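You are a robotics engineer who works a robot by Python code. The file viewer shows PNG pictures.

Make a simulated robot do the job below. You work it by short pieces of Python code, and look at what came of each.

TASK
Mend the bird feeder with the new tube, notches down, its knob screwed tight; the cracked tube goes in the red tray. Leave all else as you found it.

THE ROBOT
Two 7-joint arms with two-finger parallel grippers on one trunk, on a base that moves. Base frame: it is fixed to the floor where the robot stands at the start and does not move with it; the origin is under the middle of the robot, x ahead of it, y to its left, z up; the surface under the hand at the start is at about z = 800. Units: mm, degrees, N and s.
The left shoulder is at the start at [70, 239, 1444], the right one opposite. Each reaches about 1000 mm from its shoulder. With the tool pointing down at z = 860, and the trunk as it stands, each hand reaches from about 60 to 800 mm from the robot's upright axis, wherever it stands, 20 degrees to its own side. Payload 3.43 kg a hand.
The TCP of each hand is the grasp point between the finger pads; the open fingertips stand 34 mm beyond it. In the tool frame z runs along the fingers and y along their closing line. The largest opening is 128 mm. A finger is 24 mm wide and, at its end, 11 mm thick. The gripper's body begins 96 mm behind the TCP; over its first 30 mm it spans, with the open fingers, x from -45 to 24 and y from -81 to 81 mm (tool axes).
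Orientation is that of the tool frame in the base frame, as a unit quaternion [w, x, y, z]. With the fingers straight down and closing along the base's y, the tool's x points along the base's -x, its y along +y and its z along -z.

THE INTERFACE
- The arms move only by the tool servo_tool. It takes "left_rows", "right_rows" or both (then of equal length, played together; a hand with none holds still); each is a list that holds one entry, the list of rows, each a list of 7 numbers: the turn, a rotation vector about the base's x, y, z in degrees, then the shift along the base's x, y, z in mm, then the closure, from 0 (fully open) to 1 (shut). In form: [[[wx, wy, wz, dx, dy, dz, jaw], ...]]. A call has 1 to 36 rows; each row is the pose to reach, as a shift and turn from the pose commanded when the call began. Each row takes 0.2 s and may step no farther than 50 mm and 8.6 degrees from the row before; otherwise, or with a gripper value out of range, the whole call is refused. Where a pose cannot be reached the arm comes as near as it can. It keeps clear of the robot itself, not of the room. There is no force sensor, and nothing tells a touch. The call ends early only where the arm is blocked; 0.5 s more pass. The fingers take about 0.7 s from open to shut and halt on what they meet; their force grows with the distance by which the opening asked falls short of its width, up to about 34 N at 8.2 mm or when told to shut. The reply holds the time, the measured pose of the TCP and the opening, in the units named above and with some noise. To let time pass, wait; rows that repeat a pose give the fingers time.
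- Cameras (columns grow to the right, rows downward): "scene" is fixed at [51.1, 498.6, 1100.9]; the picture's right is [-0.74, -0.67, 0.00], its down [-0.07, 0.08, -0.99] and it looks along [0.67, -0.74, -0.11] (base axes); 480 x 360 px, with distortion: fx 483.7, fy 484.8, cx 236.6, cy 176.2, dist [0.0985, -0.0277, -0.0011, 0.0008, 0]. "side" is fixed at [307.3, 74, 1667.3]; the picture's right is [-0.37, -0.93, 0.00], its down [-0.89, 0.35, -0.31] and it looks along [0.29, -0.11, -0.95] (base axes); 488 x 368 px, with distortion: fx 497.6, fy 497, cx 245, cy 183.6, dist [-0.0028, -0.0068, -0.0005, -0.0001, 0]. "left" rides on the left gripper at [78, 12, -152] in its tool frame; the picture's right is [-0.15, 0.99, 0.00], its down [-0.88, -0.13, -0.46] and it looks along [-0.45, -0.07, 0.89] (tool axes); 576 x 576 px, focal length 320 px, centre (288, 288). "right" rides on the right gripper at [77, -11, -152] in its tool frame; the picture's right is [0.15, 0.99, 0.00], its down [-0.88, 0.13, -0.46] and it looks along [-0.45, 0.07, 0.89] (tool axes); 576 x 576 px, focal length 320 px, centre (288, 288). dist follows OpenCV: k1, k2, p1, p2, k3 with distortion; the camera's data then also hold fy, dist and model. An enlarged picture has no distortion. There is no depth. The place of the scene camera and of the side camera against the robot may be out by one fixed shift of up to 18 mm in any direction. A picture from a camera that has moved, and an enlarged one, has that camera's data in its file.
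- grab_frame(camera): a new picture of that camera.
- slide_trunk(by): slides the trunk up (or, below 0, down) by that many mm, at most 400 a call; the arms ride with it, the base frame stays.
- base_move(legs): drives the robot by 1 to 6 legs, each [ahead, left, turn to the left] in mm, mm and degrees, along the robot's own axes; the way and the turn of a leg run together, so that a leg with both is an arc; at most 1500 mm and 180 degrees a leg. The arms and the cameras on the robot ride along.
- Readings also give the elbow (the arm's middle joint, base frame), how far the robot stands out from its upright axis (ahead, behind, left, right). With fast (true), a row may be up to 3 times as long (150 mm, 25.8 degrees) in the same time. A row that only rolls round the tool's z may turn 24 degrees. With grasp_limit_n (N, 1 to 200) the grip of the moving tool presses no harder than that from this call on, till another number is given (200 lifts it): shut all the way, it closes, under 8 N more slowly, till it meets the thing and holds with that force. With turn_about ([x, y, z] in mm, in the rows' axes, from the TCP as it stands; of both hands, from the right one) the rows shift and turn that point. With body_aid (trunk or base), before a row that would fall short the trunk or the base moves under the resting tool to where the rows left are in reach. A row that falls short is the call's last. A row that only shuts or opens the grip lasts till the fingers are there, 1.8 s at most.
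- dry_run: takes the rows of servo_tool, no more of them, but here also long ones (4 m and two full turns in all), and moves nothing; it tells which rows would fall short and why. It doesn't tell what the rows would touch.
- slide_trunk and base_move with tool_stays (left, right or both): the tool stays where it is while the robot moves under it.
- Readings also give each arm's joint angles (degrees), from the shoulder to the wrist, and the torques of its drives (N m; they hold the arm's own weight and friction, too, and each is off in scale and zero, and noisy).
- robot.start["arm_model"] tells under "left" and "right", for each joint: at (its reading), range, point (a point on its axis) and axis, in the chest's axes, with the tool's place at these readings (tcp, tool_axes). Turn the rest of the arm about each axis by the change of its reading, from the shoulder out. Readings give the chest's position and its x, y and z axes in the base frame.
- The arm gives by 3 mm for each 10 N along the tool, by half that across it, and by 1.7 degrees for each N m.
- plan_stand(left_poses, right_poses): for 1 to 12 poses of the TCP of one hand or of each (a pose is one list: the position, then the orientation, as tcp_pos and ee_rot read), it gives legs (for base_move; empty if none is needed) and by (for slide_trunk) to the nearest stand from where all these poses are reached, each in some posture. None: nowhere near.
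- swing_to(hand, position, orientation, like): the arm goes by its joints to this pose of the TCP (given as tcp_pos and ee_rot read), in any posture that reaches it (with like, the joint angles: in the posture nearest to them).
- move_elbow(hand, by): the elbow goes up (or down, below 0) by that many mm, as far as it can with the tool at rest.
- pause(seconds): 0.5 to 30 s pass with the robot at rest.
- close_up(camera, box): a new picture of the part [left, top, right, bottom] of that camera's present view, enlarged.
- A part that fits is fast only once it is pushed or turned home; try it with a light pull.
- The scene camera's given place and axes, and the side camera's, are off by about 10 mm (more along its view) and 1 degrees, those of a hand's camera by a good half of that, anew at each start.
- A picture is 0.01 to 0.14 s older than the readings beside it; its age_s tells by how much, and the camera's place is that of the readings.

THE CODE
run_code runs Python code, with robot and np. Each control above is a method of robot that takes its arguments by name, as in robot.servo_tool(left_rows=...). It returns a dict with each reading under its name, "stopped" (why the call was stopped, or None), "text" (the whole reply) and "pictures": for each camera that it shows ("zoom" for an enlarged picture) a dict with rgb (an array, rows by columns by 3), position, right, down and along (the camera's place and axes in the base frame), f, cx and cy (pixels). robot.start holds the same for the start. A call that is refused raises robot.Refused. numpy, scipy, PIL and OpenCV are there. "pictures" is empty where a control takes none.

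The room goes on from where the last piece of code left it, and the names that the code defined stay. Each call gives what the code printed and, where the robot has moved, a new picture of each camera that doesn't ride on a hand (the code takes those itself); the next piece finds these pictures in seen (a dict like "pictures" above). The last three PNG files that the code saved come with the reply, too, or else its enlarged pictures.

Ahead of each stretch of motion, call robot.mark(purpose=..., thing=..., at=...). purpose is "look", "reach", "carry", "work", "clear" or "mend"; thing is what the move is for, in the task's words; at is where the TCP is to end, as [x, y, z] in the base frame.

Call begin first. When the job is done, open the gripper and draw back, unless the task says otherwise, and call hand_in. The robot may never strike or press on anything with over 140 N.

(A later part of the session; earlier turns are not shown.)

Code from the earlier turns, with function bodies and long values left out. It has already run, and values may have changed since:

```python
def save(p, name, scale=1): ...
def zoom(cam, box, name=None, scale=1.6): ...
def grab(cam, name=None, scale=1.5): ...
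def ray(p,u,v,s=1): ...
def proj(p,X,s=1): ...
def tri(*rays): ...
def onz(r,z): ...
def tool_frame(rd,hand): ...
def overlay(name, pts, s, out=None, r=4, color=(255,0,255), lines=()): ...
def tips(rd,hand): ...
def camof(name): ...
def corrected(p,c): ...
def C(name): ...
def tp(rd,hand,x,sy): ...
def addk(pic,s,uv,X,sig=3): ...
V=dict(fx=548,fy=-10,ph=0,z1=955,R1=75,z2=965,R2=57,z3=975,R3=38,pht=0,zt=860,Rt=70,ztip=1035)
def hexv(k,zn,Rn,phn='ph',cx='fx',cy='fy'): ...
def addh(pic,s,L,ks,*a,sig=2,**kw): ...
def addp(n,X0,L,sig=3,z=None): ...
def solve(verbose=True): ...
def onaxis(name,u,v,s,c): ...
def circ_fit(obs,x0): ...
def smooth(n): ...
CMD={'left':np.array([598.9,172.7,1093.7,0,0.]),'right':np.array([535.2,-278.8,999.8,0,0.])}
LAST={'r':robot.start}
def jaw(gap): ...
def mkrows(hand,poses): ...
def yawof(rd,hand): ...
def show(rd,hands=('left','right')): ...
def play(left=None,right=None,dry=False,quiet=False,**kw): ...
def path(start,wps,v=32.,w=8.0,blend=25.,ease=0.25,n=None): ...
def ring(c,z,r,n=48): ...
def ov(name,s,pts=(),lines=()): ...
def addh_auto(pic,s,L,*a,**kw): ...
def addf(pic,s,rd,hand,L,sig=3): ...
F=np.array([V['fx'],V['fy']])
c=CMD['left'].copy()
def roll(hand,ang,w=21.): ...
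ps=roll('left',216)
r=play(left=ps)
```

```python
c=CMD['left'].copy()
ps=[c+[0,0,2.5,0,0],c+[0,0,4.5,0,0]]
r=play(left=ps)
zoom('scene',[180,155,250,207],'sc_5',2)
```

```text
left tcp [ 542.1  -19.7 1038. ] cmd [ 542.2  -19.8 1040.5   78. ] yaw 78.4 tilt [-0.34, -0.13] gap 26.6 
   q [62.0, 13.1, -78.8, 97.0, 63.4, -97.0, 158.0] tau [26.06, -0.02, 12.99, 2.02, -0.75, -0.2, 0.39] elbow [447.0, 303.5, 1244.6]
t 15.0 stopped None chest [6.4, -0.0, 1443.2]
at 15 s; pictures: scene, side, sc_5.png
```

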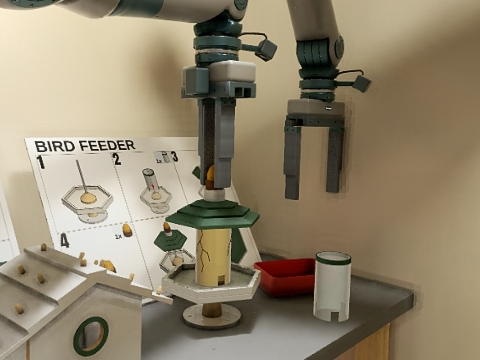

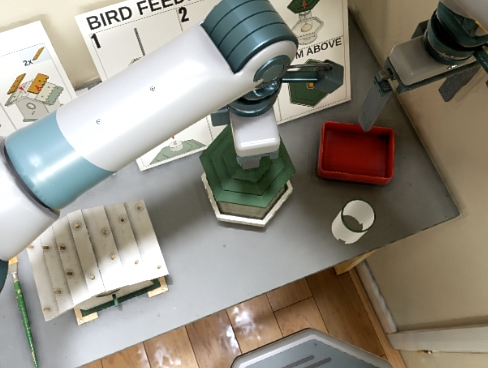

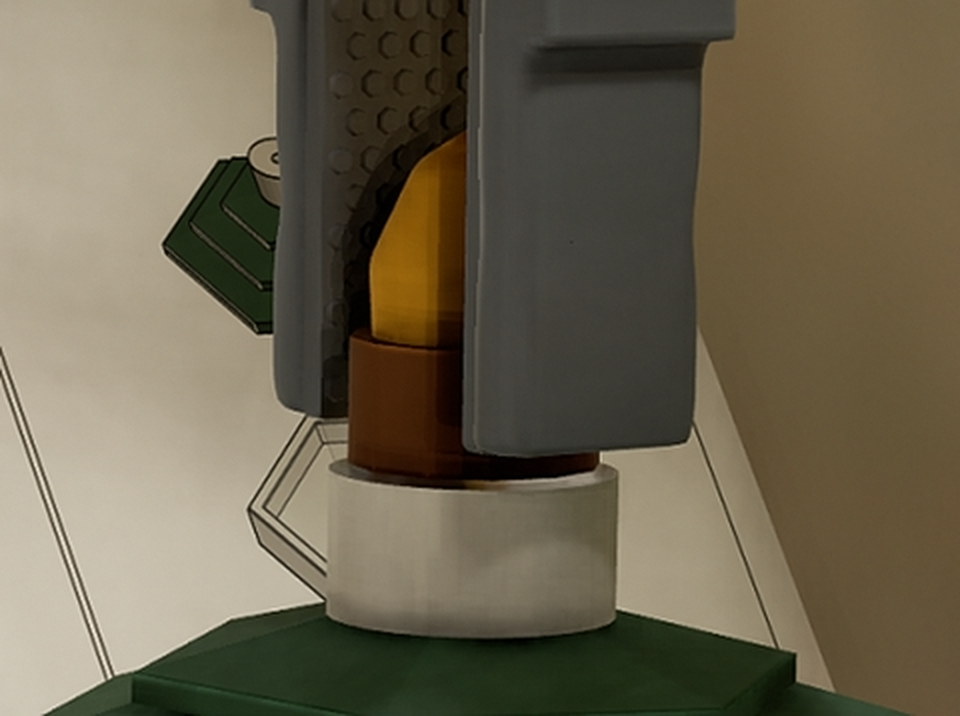

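```python
def stroke(hand,ang,z=None,w=22.):
    return roll(hand,ang,w)
c=CMD['left'].copy(); c[2]=1036.5
p1=c.copy(); p2=c.copy(); p2[4]=jaw(42)
sv=CMD['left'].copy(); CMD['left']=p2.copy(); back=roll('left',-330,22); CMD['left']=sv
ps=[p1,p2]+back
play(left=ps,dry=True)
r=play(left=ps)
zoom('scene',[180,155,250,207],'sc_6',2)
```

```text
dry: every row is in reach
left tcp [ 541.9  -19.3 1037.6] cmd [ 542.2  -19.8 1036.5 -252. ] yaw 108.1 tilt [0.13, 0.19] gap 41.5 
   q [84.3, 11.4, -109.0, 97.1, 81.3, -71.0, -163.8] tau [23.78, -0.63, 10.03, -0.29, -0.05, 0.35, 0.28] elbow [496.2, 295.7, 1392.0]
t 19.4 stopped None chest [7.2, 0.3, 1443.6]
at 19 s; pictures: scene, side, sc_6.png
```

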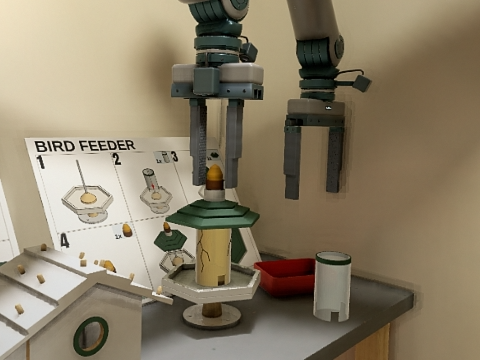

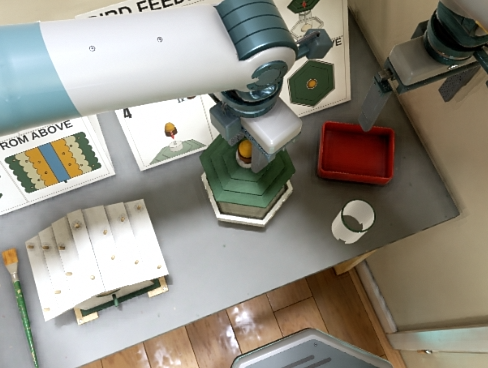

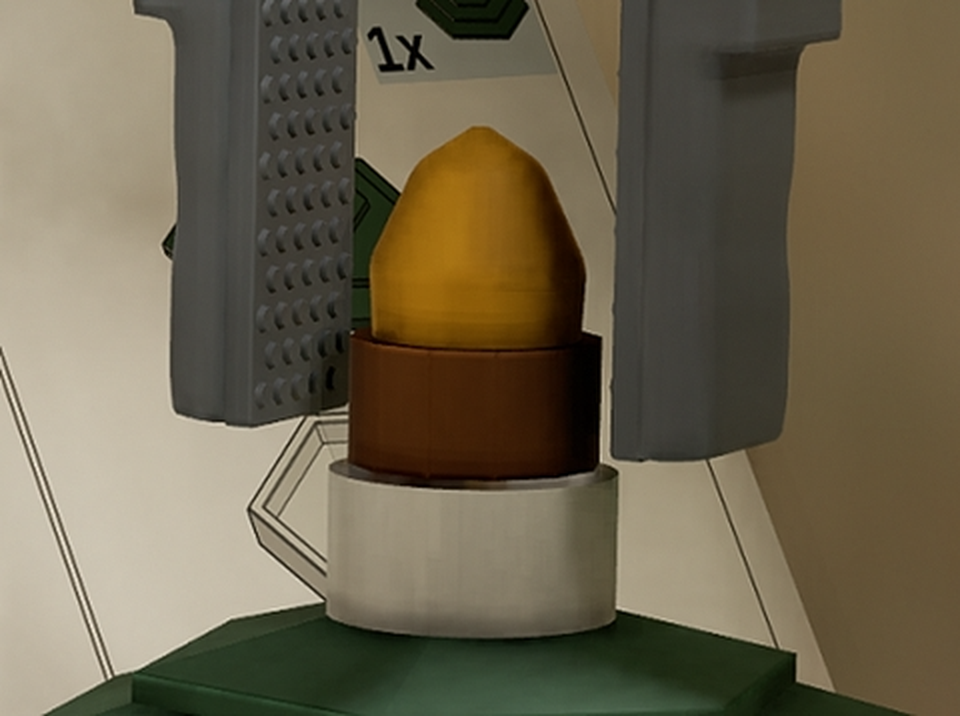

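```python
def turn_rows(ang,dz,w=22.):
    sv=CMD['left'].copy(); c=sv.copy(); c[4]=1; CMD['left']=c.copy(); fw=roll('left',ang,w); CMD['left']=sv
    for p in fw: p[2]+=dz*(p[3]-c[3])/ang
    return [c]+fw
ps=turn_rows(330,3.5)
try:
    r=play(left=ps)
except robot.Refused as e:
    print('refused',e)
    ps=turn_rows(330,0); ps.append(ps[-1]+[0,0,3.5,0,0]); r=play(left=ps)
zoom('scene',[180,155,250,207],'sc_7',2)
```

```text
left tcp [ 541.7  -19.8 1038.5] cmd [ 542.2  -19.8 1040.    78. ] yaw 78.0 tilt [-0.41, -0.04] gap 26.9 
   q [62.8, 13.1, -79.7, 97.0, 64.1, -96.3, 158.0] tau [25.27, -2.17, 13.24, 1.65, -1.13, 0.34, 0.4] elbow [448.0, 306.2, 1253.9]
t 23.7 stopped None chest [5.6, 0.6, 1442.7]
at 24 s; pictures: scene, side, sc_7.png
```

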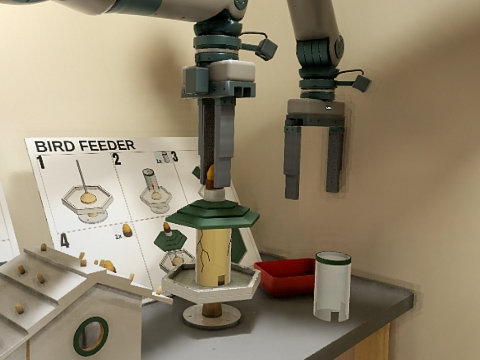

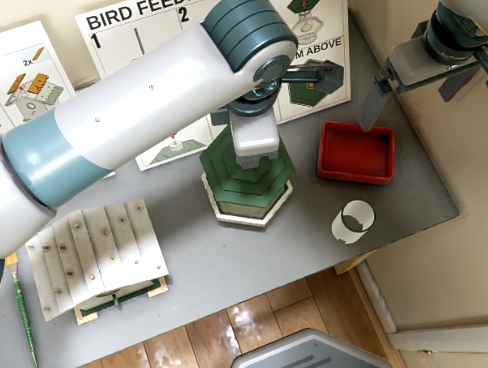

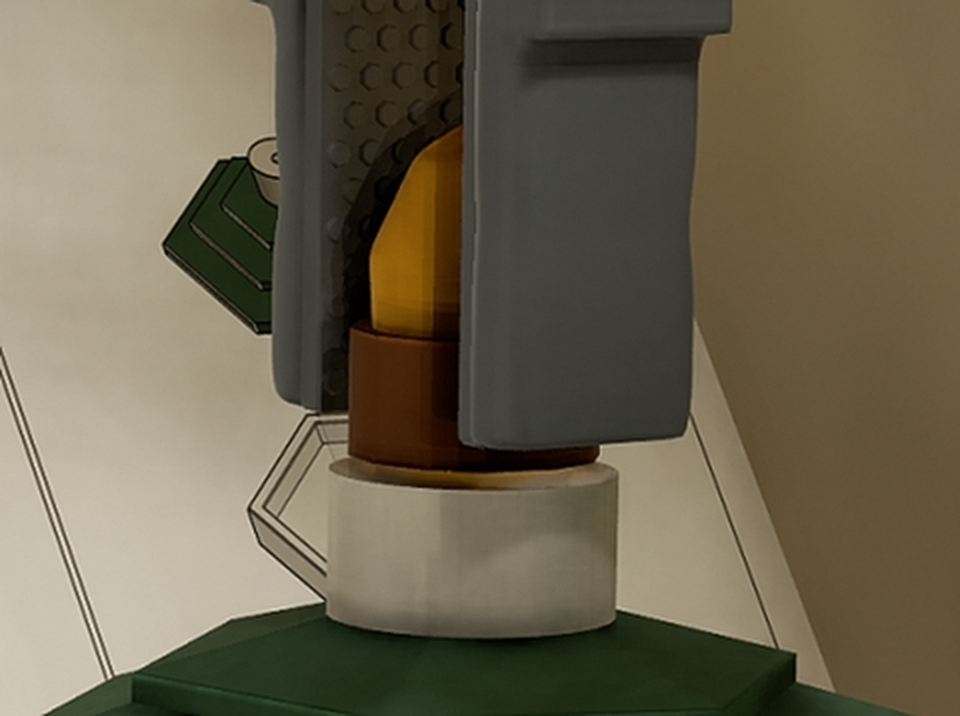

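```python
def wind(ang,z,gap=42):
    c=CMD['left'].copy(); c[2]=z
    p1=c.copy(); p2=c.copy(); p2[4]=jaw(gap)
    sv=CMD['left'].copy(); CMD['left']=p2.copy(); back=roll('left',ang,22); CMD['left']=sv
    return [p1,p2]+back
r=play(left=wind(-330,1037.5))
r=play(left=turn_rows(330,3.5))
zoom('scene',[180,155,250,207],'sc_8',2)
```

```text
left tcp [ 542.1  -19.9 1038.3] cmd [ 542.2  -19.8 1037.5 -252. ] yaw 108.1 tilt [0.07, 0.09] gap 42.0 
   q [84.5, 11.4, -109.1, 97.1, 81.3, -70.8, -163.7] tau [24.06, -0.5, 9.52, -0.52, -0.13, 0.41, 0.25] elbow [491.9, 295.3, 1394.2]
t 28.0 stopped None chest [7.4, -0.6, 1442.8]
left tcp [ 542.6  -20.7 1040.5] cmd [ 542.2  -19.8 1041.    78. ] yaw 78.1 tilt [-0.39, 0.12] gap 26.7 
   q [63.3, 13.2, -80.3, 97.1, 64.6, -95.9, 158.3] tau [26.59, 0.1, 13.16, 2.2, -0.97, 0.02, 0.37] elbow [451.4, 307.3, 1258.4]
t 32.3 stopped None chest [7.7, -1.0, 1442.3]
at 32 s; pictures: scene, side, sc_8.png
```

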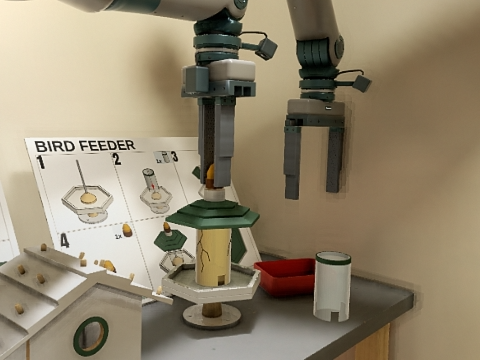

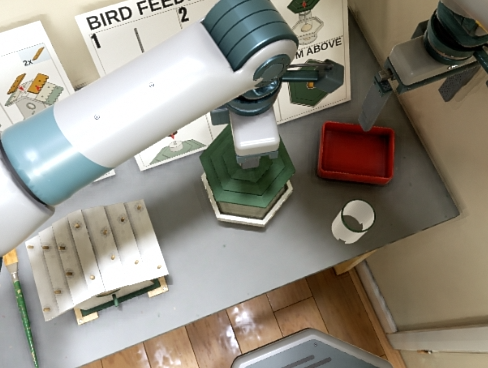

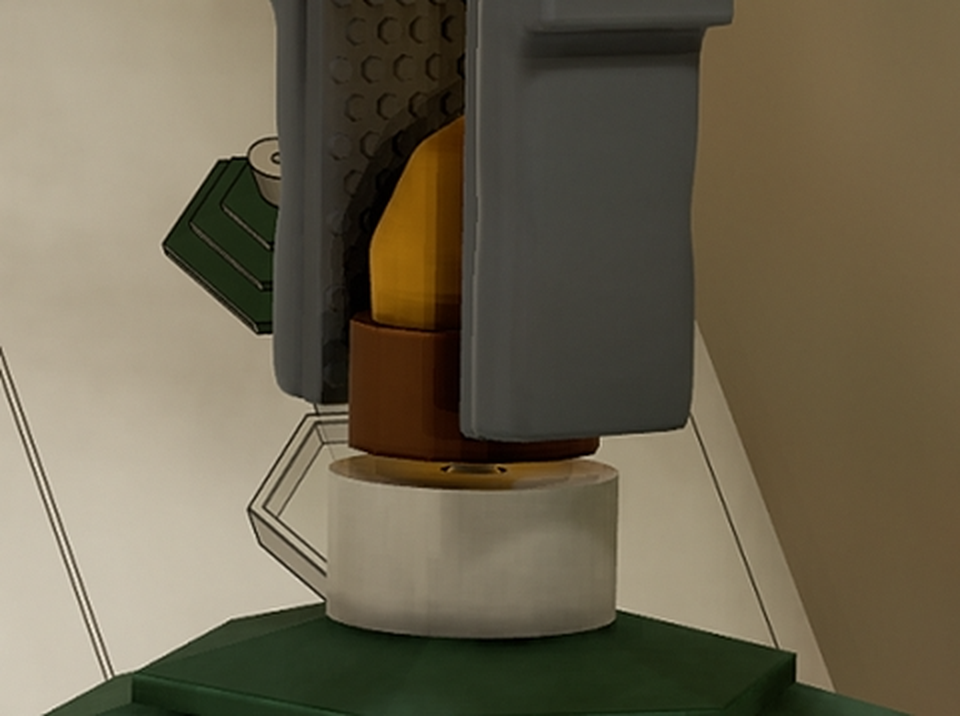

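```python
r=play(left=wind(-330,1038.6))
r=play(left=turn_rows(330,3.5))
zoom('scene',[180,155,250,207],'sc_9',2)
```

```text
left tcp [ 542.5  -20.6 1040.6] cmd [ 542.2  -19.8 1038.6 -252. ] yaw 108.2 tilt [-0.03, 0.16] gap 42.1 
   q [84.8, 11.4, -109.2, 97.3, 81.7, -70.8, -163.7] tau [23.42, -0.37, 9.93, -0.57, -0.14, 0.33, 0.29] elbow [492.8, 295.3, 1392.6]
t 36.6 stopped None chest [7.0, -0.2, 1442.4]
left tcp [ 542.8  -20.2 1039.9] cmd [ 542.2  -19.8 1042.1   78. ] yaw 78.2 tilt [-0.32, 0.03] gap 26.6 
   q [64.1, 13.3, -81.1, 97.0, 65.3, -95.3, 158.8] tau [25.96, -1.71, 13.34, 1.51, -1.37, 0.23, 0.38] elbow [455.4, 308.8, 1264.2]
t 40.9 stopped None chest [6.6, -0.3, 1442.5]
at 41 s; pictures: scene, side, sc_9.png
```

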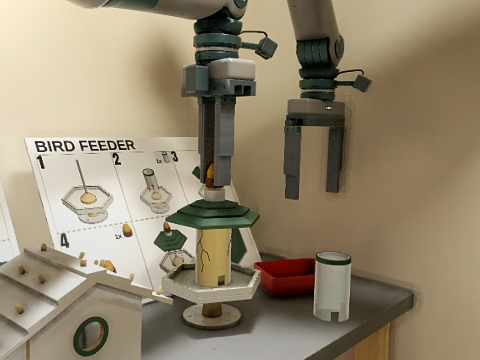

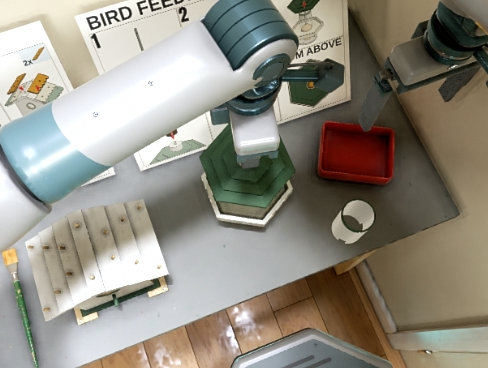

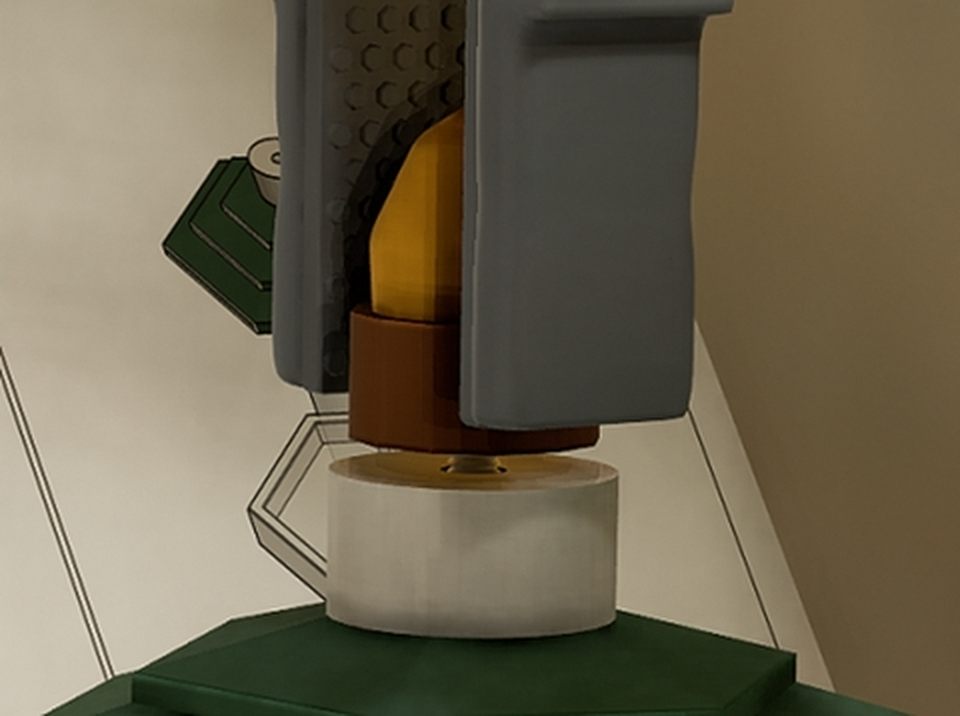

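```python
r=play(left=wind(-330,1039.5))
r=play(left=turn_rows(330,3.5))
zoom('scene',[180,155,250,207],'sc_10',2)
```

```text
left tcp [ 543.1  -19.7 1039.6] cmd [ 542.2  -19.8 1039.5 -252. ] yaw 108.1 tilt [0.23, 0.12] gap 41.6 
   q [84.7, 11.5, -109.2, 97.4, 81.4, -70.8, -163.6] tau [23.44, -0.15, 9.83, -0.57, -0.16, 0.32, 0.31] elbow [490.2, 293.9, 1394.4]
t 45.2 stopped None chest [6.1, 0.3, 1444.1]
left tcp [ 542.1  -20.4 1043.1] cmd [ 542.2  -19.8 1043.    78. ] yaw 77.9 tilt [-0.16, 0.02] gap 26.8 
   q [64.4, 13.4, -81.5, 97.2, 65.5, -94.8, 158.7] tau [22.15, -2.22, 10.13, 1.4, -0.25, 0.26, 0.33] elbow [454.3, 306.7, 1265.4]
t 49.5 stopped None chest [6.8, -0.0, 1444.1]
at 49 s; pictures: scene, side, sc_10.png
```

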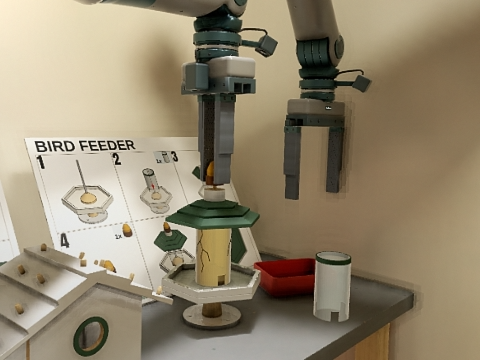

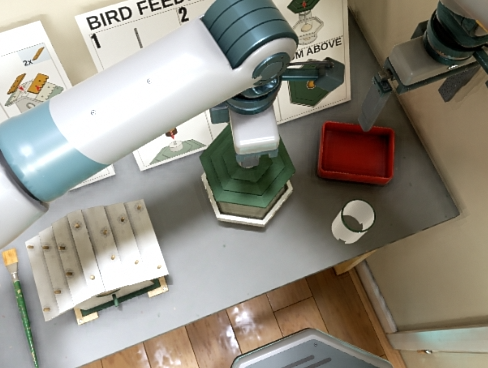

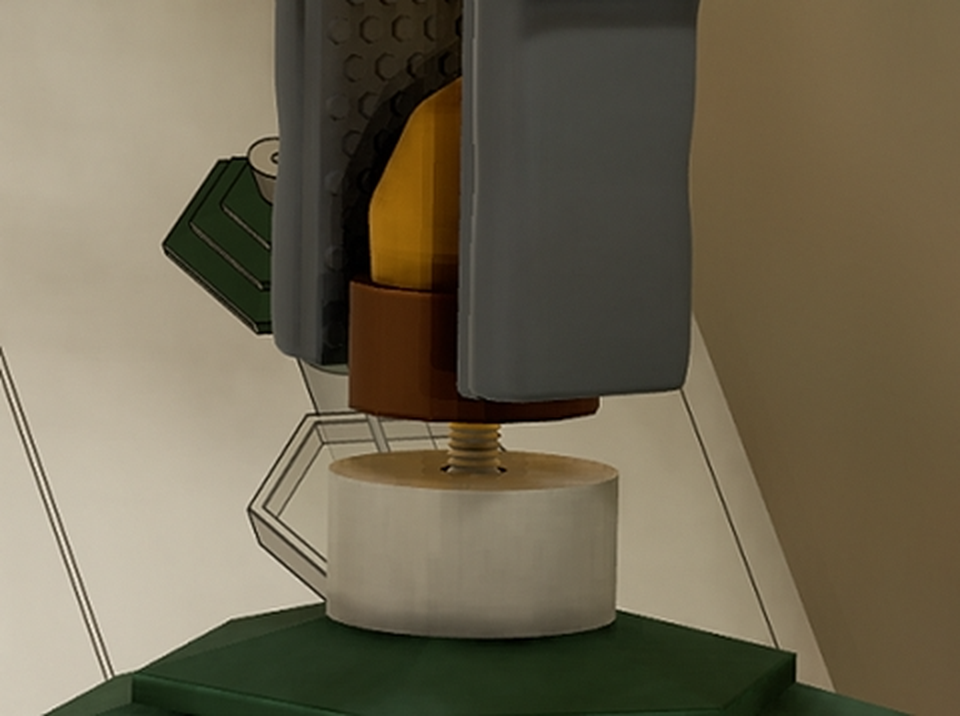

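```python
K=np.array([410.,55.])
robot.mark(purpose='carry',thing='knob',at=[410,55,837])
ps=path(CMD['left'],[[F[0],F[1],1072,78,1],[K[0],K[1],1035,10,1],[K[0],K[1],852,-30,1]],v=30,w=7.5,blend=45)
ps+=[np.array([K[0],K[1],z,-30,1]) for z in (844,839,836.6)]
print(np.array(ps))
d=play(left=ps,dry=True)
```

```text
[[ 542.2  -19.8 1057.2   78.     1. ]
 [ 532.2  -14.1 1066.1   72.8    1. ]
 [ 518.3   -6.3 1064.7   65.7    1. ]
 [ 504.5    1.5 1061.4   58.6    1. ]
 [ 490.7    9.3 1057.6   51.5    1. ]
 [ 476.9   17.2 1053.7   44.4    1. ]
 [ 463.1   25.  1049.9   37.3    1. ]
 [ 449.3   32.8 1046.    30.2    1. ]
 [ 436.1   40.3 1040.9   23.1    1. ]
 [ 424.5   46.8 1032.4   16.     1. ]
 [ 415.4   52.  1018.8    8.9    1. ]
 [ 410.3   54.8  996.9    1.8    1. ]
 [ 410.    55.   968.5   -4.5    1. ]
 [ 410.    55.   940.1  -10.7    1. ]
 [ 410.    55.   911.7  -17.     1. ]
 [ 410.    55.   883.3  -23.2    1. ]
 [ 410.    55.   861.9  -27.8    1. ]
 [ 410.    55.   852.   -30.     1. ]
 [ 410.    55.   844.   -30.     1. ]
 [ 410.    55.   839.   -30.     1. ]
 [ 410.    55.   836.6  -30.     1. ]]
dry: every row is in reach
at 49 s; pictures: scene, side
```

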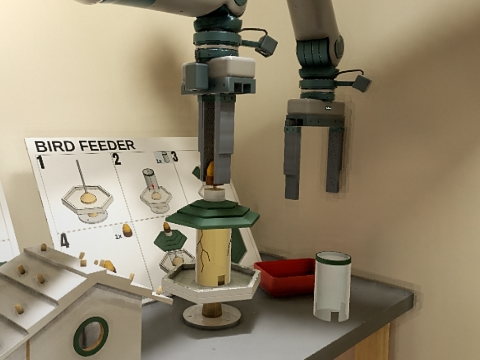

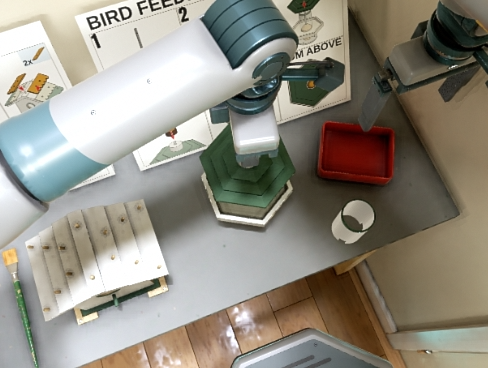

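```python
ps=[np.array([F[0],F[1],1050,78,1]),np.array([F[0],F[1],1063,78,1])]+[p+[0,0,6*(p[2]>1030),0,0] for p in ps[1:]]
r=play(left=ps)
zoom('scene',[150,270,270,360],'sc_11',2)
grab('left','l_11',1.5)
zoom('scene',[180,155,250,207],'sc_rod',2)
```

```text
left tcp [410.2  54.1 838.8] cmd [410.   55.  836.6 -30. ] yaw -29.9 tilt [0.03, 0.11] gap 26.8 
   q [57.6, 20.8, -110.8, 103.1, 50.3, -69.5, 65.8] tau [17.55, -0.31, 8.33, 2.27, -0.25, 0.44, 0.25] elbow [411.7, 362.7, 1213.5]
t 54.3 stopped None chest [6.6, 0.3, 1444.6]
at 54 s; pictures: scene, side, sc_11.png, l_11.png, sc_rod.png
```

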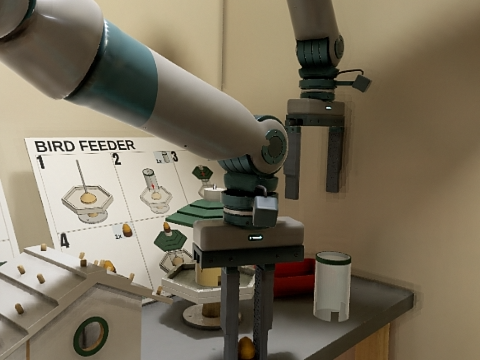

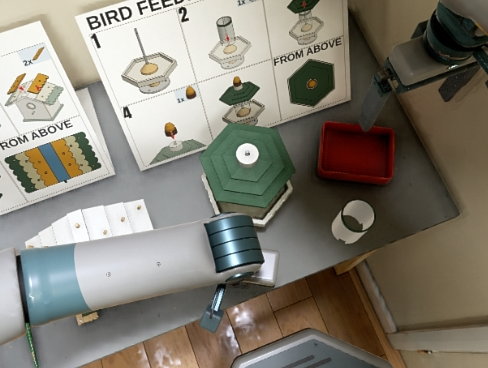

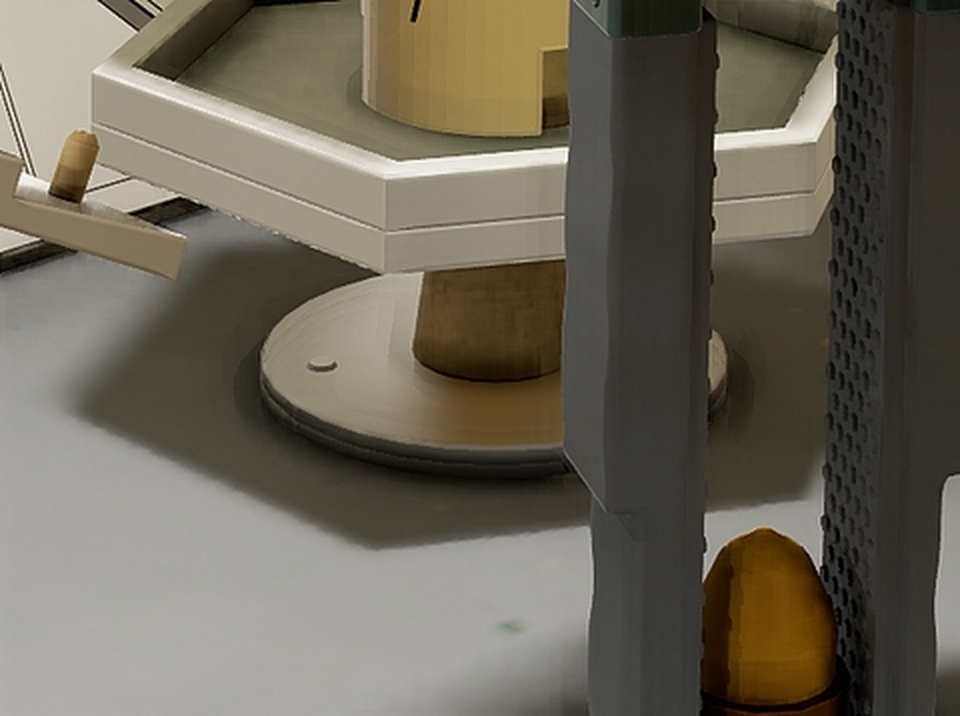

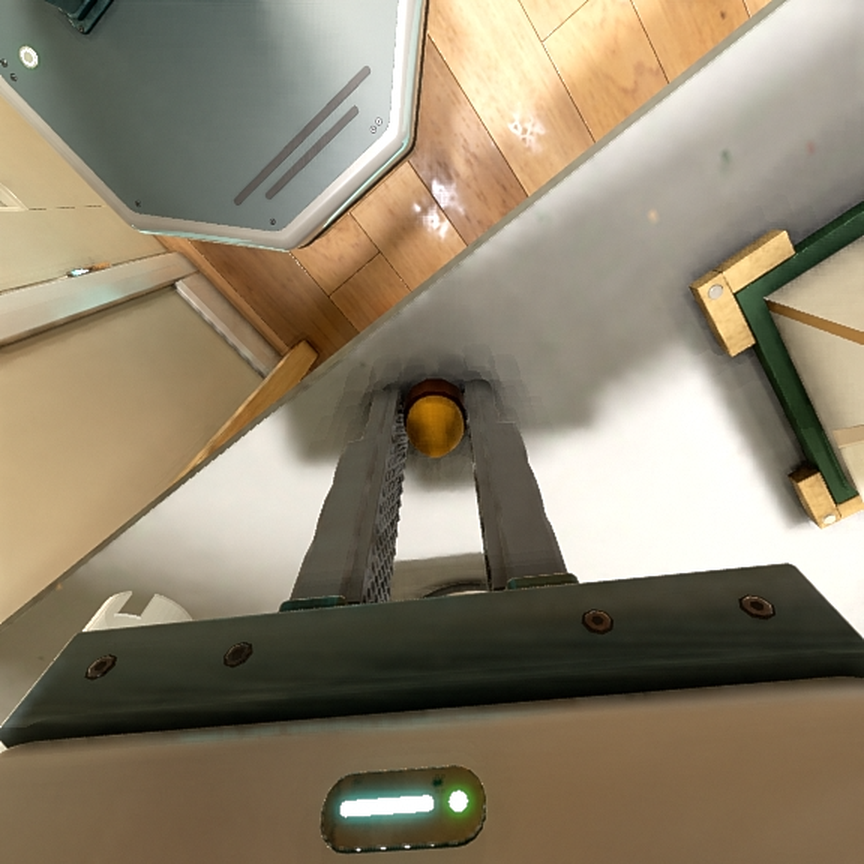

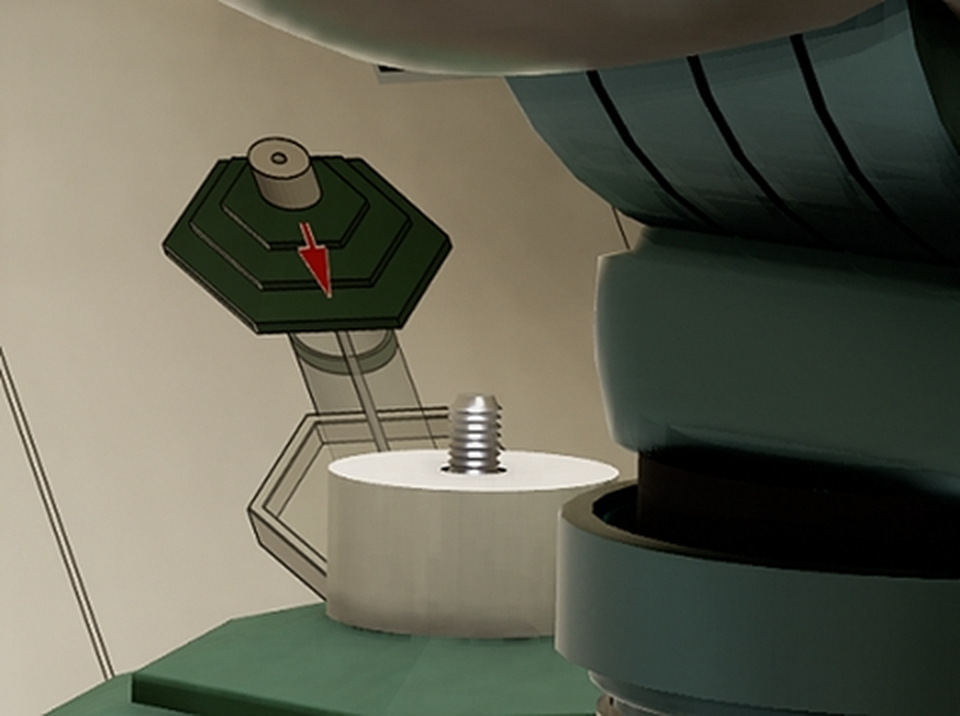

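```python
robot.mark(purpose='clear',thing='knob',at=[410,55,900])
c=CMD['left'].copy(); c[4]=jaw(48)
ps=[c, c+[0,0,12,0,0], c+[0,0,38,0,0]]
r=play(left=ps,quiet=True)
zoom('left',[208,170,388,350],'l_12',1.6); RK=r
robot.mark(purpose='reach',thing='roof',at=[float(F[0]),float(F[1]),1019])
ps=path(CMD['left'],[[K[0],K[1],1062,-36,jaw(48)],[F[0],F[1],1068,-48,jaw(48)],[F[0],F[1],1018.5,-48,jaw(46)]],v=32,blend=40)
print(np.array(ps))
r=play(left=ps)
zoom('scene',[165,155,265,230],'sc_13',2)
zoom('left',[208,200,388,380],'l_13',1.6)
ov('l_13',1.6,tips(r,'left')+[[F[0],F[1],1007]]+[hexv(k,'z3','R3')(V) for k in range(6)],[ring(F,999,16)])
```

```text
[[ 410.    55.   889.2  -30.5    0.6]
 [ 410.    55.   914.   -31.3    0.6]
 [ 410.    55.   943.1  -32.2    0.6]
 [ 410.    55.   972.3  -33.1    0.6]
 [ 410.    55.  1001.4  -34.1    0.6]
 [ 410.5   54.7 1030.6  -35.     0.6]
 [ 422.    48.2 1055.6  -36.9    0.6]
 [ 446.    34.7 1063.6  -39.3    0.6]
 [ 471.3   20.3 1064.8  -41.6    0.6]
 [ 496.7    6.  1065.9  -43.9    0.6]
 [ 522.    -8.4 1065.8  -46.2    0.6]
 [ 541.7  -19.5 1050.5  -48.     0.6]
 [ 542.2  -19.8 1028.7  -48.     0.6]
 [ 542.2  -19.8 1018.5  -48.     0.6]]
left tcp [ 542.6  -21.2 1019.4] cmd [ 542.2  -19.8 1018.5  -48. ] yaw -48.2 tilt [0.1, -0.05] gap 46.6 
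   q [76.2, 12.9, -101.2, 95.7, 74.5, -77.5, 37.8] tau [22.93, -0.4, 9.83, 0.85, -0.34, 0.35, 0.37] elbow [481.9, 304.3, 1339.1]
t 59.3 stopped None chest [5.6, 0.7, 1446.5]
at 59 s; pictures: scene, side, l_12.png, sc_13.png, l_13.png
```

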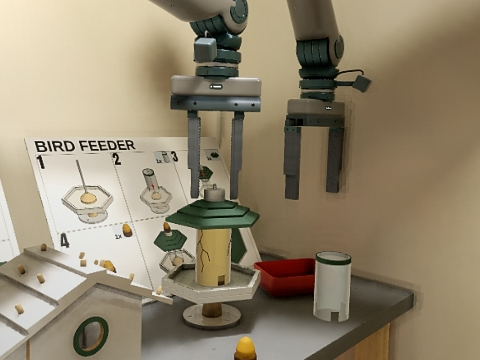

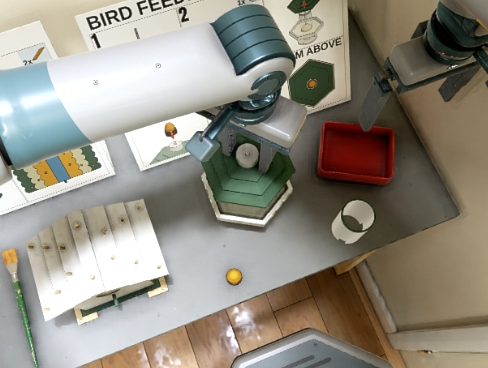

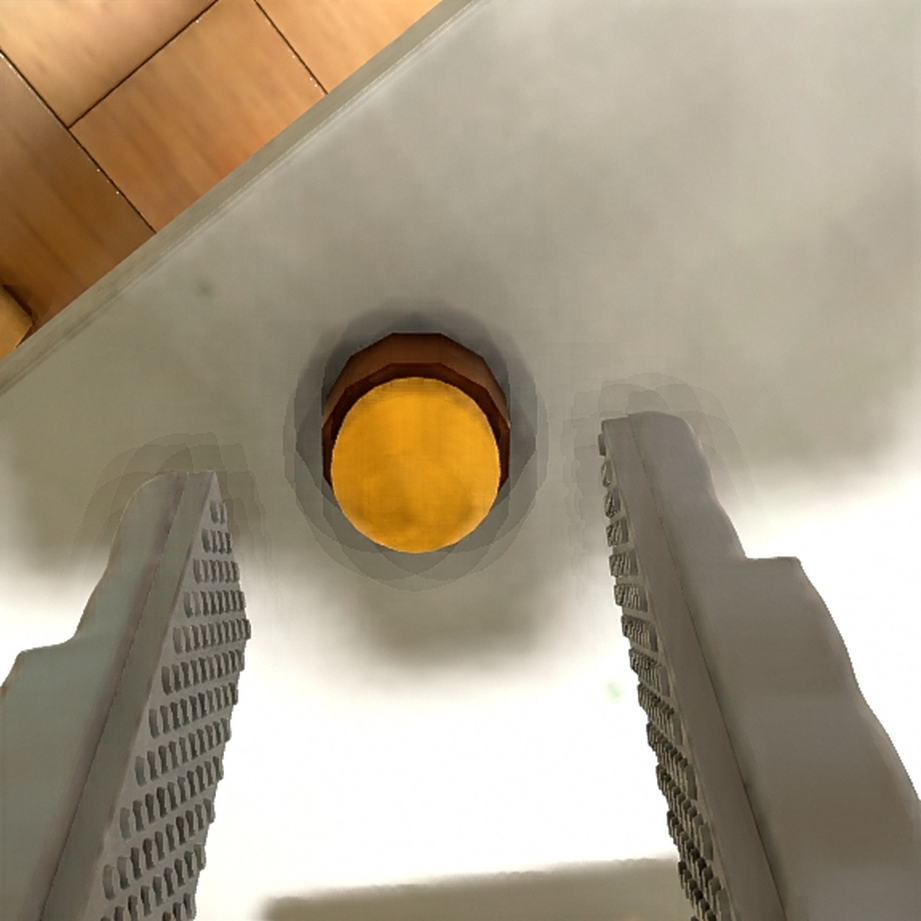

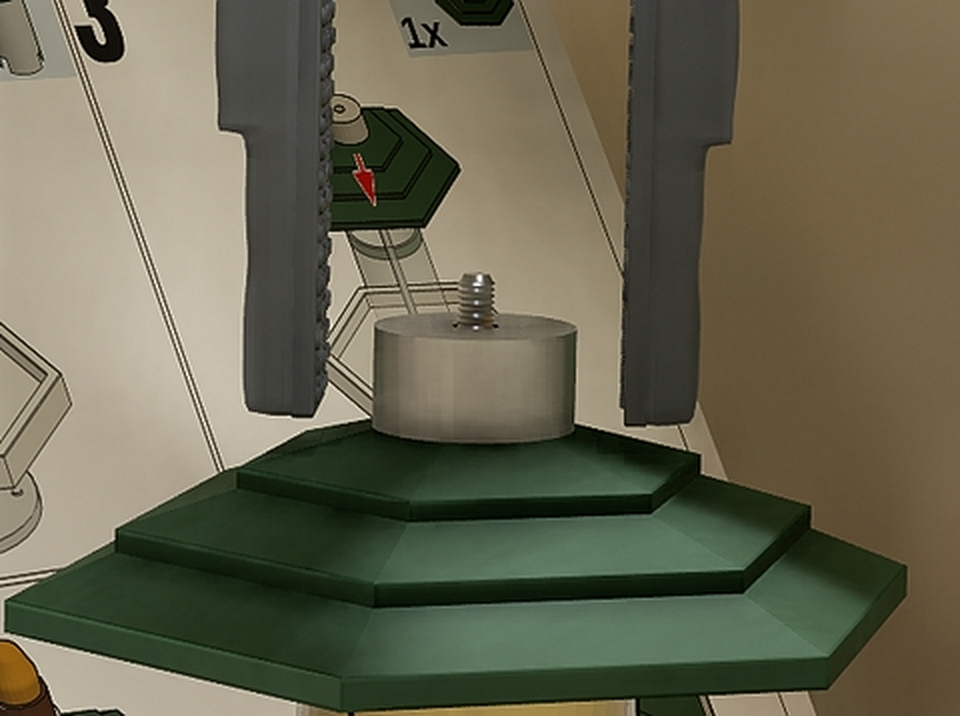

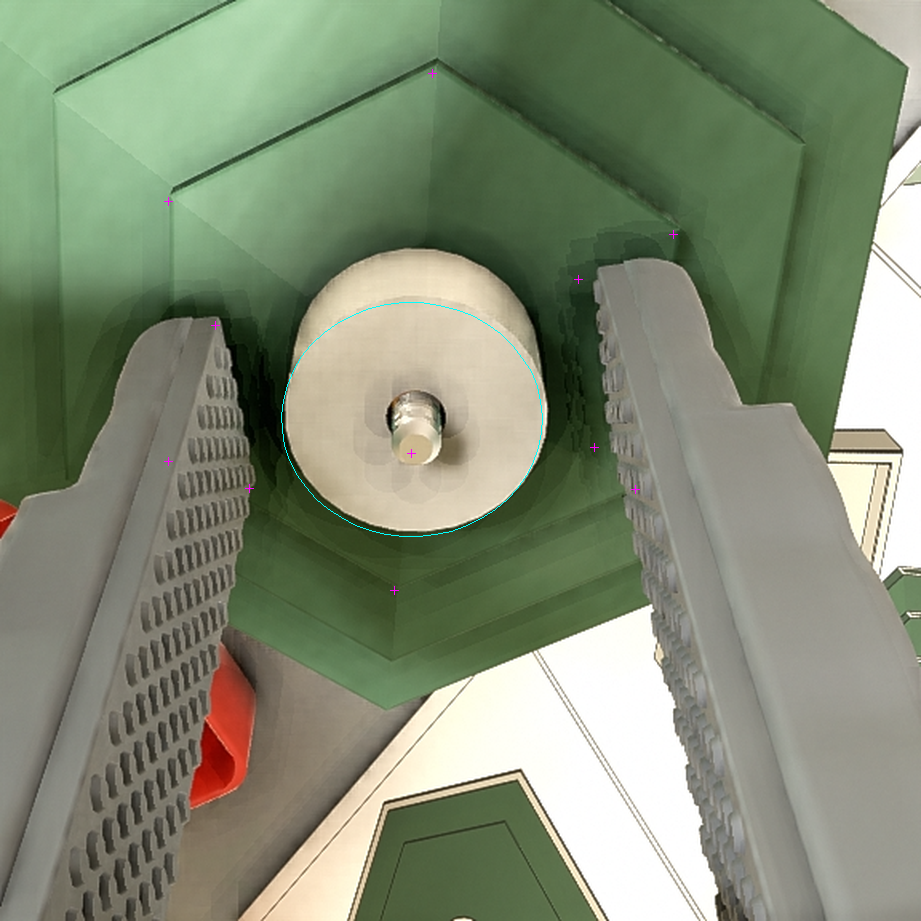

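```python
robot.mark(purpose='carry',thing='roof',at=[560,235,1110])
c=CMD['left'].copy(); c[4]=1
r=play(left=[c],quiet=True); show(r,['left'])
zoom('left',[208,200,388,380],'l_14',1.6); zoom('scene',[165,155,265,230],'sc_14',2)
ps=[c+[0,0,z,0,0] for z in (4,12,24,39,55,70,80)]
r=play(left=ps)
zoom('scene',[150,105,280,285],'sc_15',2)
zoom('left',[208,200,388,380],'l_15',1.6)
zoom('scene',[180,135,250,207],'sc_15b',2)
```

```text
left tcp [ 542.4  -21.  1019.5] cmd [ 542.2  -19.8 1018.5  -48. ] yaw -48.2 tilt [0.1, -0.05] gap 30.5 
   q [76.2, 12.9, -101.2, 95.8, 74.4, -77.5, 37.9] tau [23.39, 0.22, 10.11, 0.42, -0.2, 0.31, 0.32] elbow [481.9, 304.3, 1339.1]
t 60.1 stopped None chest [5.6, 0.7, 1446.5]
left tcp [ 541.8  -19.7 1098.7] cmd [ 542.2  -19.8 1098.5  -48. ] yaw -48.2 tilt [0.06, -0.15] gap 30.5 
   q [81.9, 14.0, -96.5, 100.5, 80.4, -83.2, 39.4] tau [24.19, 0.11, 11.06, 0.26, -0.14, 0.24, 0.34] elbow [487.3, 310.1, 1382.7]
t 62.0 stopped None chest [5.6, 0.7, 1446.5]
at 62 s; pictures: scene, side, sc_15.png, l_15.png, sc_15b.png
```

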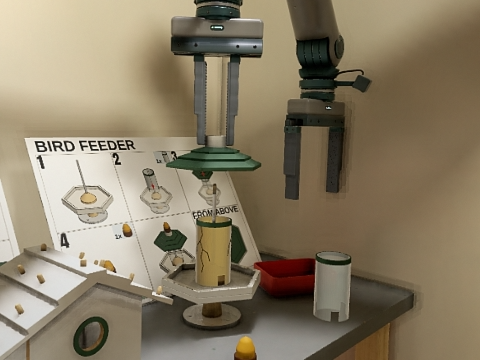

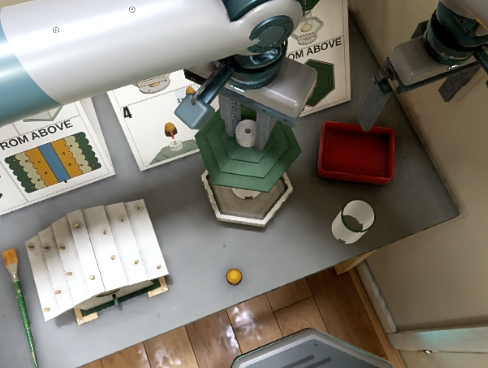

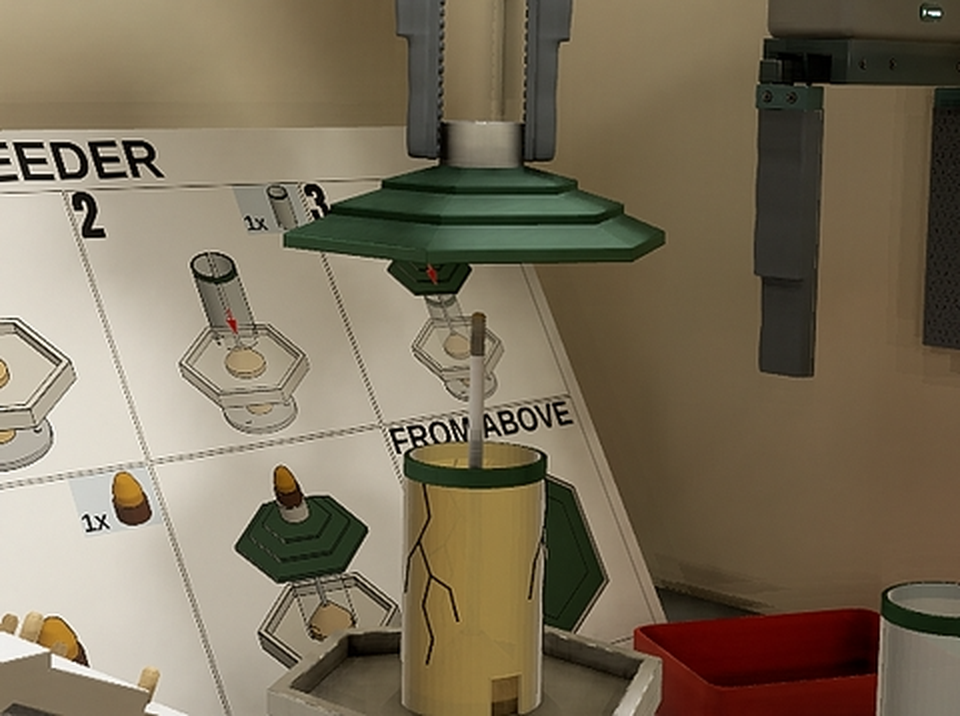

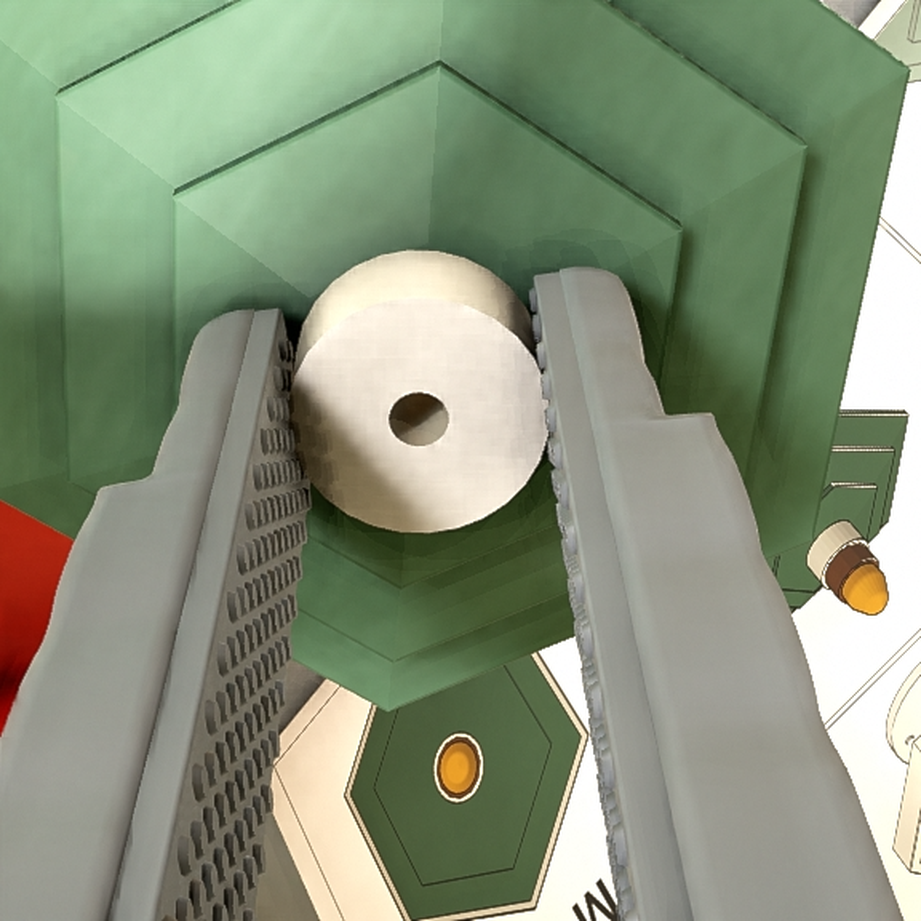

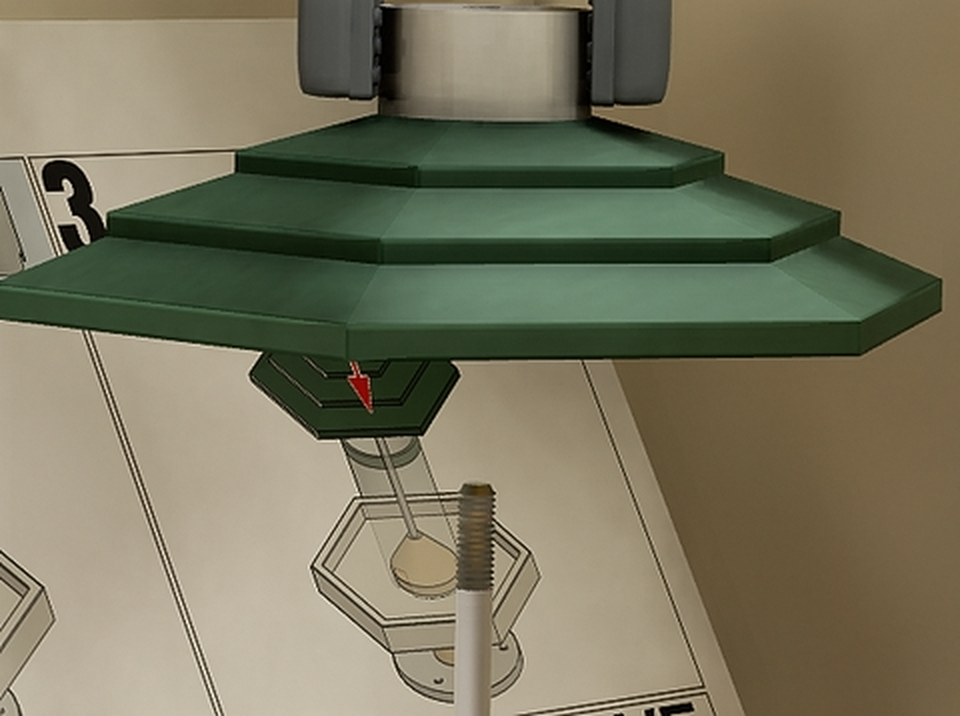

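```python
pl=path(CMD['left'],[[548,215,1108,-48,1]],n=12)
pr=path(CMD['right'],[[538,-170,1062,0,jaw(100)],[F[0],F[1],1062,0,jaw(80)]],n=12,blend=50)
print(np.array(pr))
play(left=pl,right=pr,dry=True)
print(robot.dry_run(right_rows=mkrows('right',pr+[[F[0],F[1],945,0,.5],[F[0],F[1],1120,0,.5],[537,-231,1110,0,.5],[537,-231,890,0,.5],[537,-231,960,0,.5],[419,-162,960,0,.5],[419,-162,888,0,.5],[419,-162,1110,0,.5],[F[0],F[1],1120,0,.5]]))['text'])
print(LAST['r']['right_tcp_pos'],LAST['r']['right_joint angles'])
```

```text
[[ 535.5 -267.4 1006.3    0.     0. ]
 [ 536.  -248.1 1017.3    0.     0.1]
 [ 536.6 -225.4 1030.3    0.     0.1]
 [ 537.2 -202.5 1042.9    0.     0.2]
 [ 537.8 -178.3 1052.8    0.     0.2]
 [ 538.5 -153.  1059.1    0.     0.2]
 [ 539.2 -127.  1061.8    0.     0.3]
 [ 539.9 -100.9 1062.     0.     0.3]
 [ 540.7  -74.7 1062.     0.     0.3]
 [ 541.4  -48.6 1062.     0.     0.3]
 [ 542.   -29.  1062.     0.     0.4]
 [ 542.2  -19.8 1062.     0.     0.4]]
dry: right hand would fall short: row 1, 2, 3, 4, 5, 6, 7, 8, 9, 10, 11, 12 (row 1: joint 2, 3 at its end (1 is at the shoulder); short by 12.0 mm and 0.0 degrees; the last pose is in reach with the trunk moved by -400.0 mm; with body_aid the robot looks for a place from which the rows are in reach)
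right hand would fall short: row 1, 2, 3, 4, 5, 6, 7, 8, 9, 10, 11, 12, 13, 14, 15, 16, 17, 18, 19, 20, 21 (row 1: joint 2, 3 at its end (1 is at the shoulder); short by 12.0 mm and 0.0 degrees; the last pose is in reach with the trunk moved by -350.0 mm; with body_aid the robot looks for a place from which the rows are in reach)
[535.0, -279.3, 997.8] [102.6, -23.6, 146.9, 108.4, 95.2, 37.5, 98.7]
at 62 s; pictures: scene, side
```

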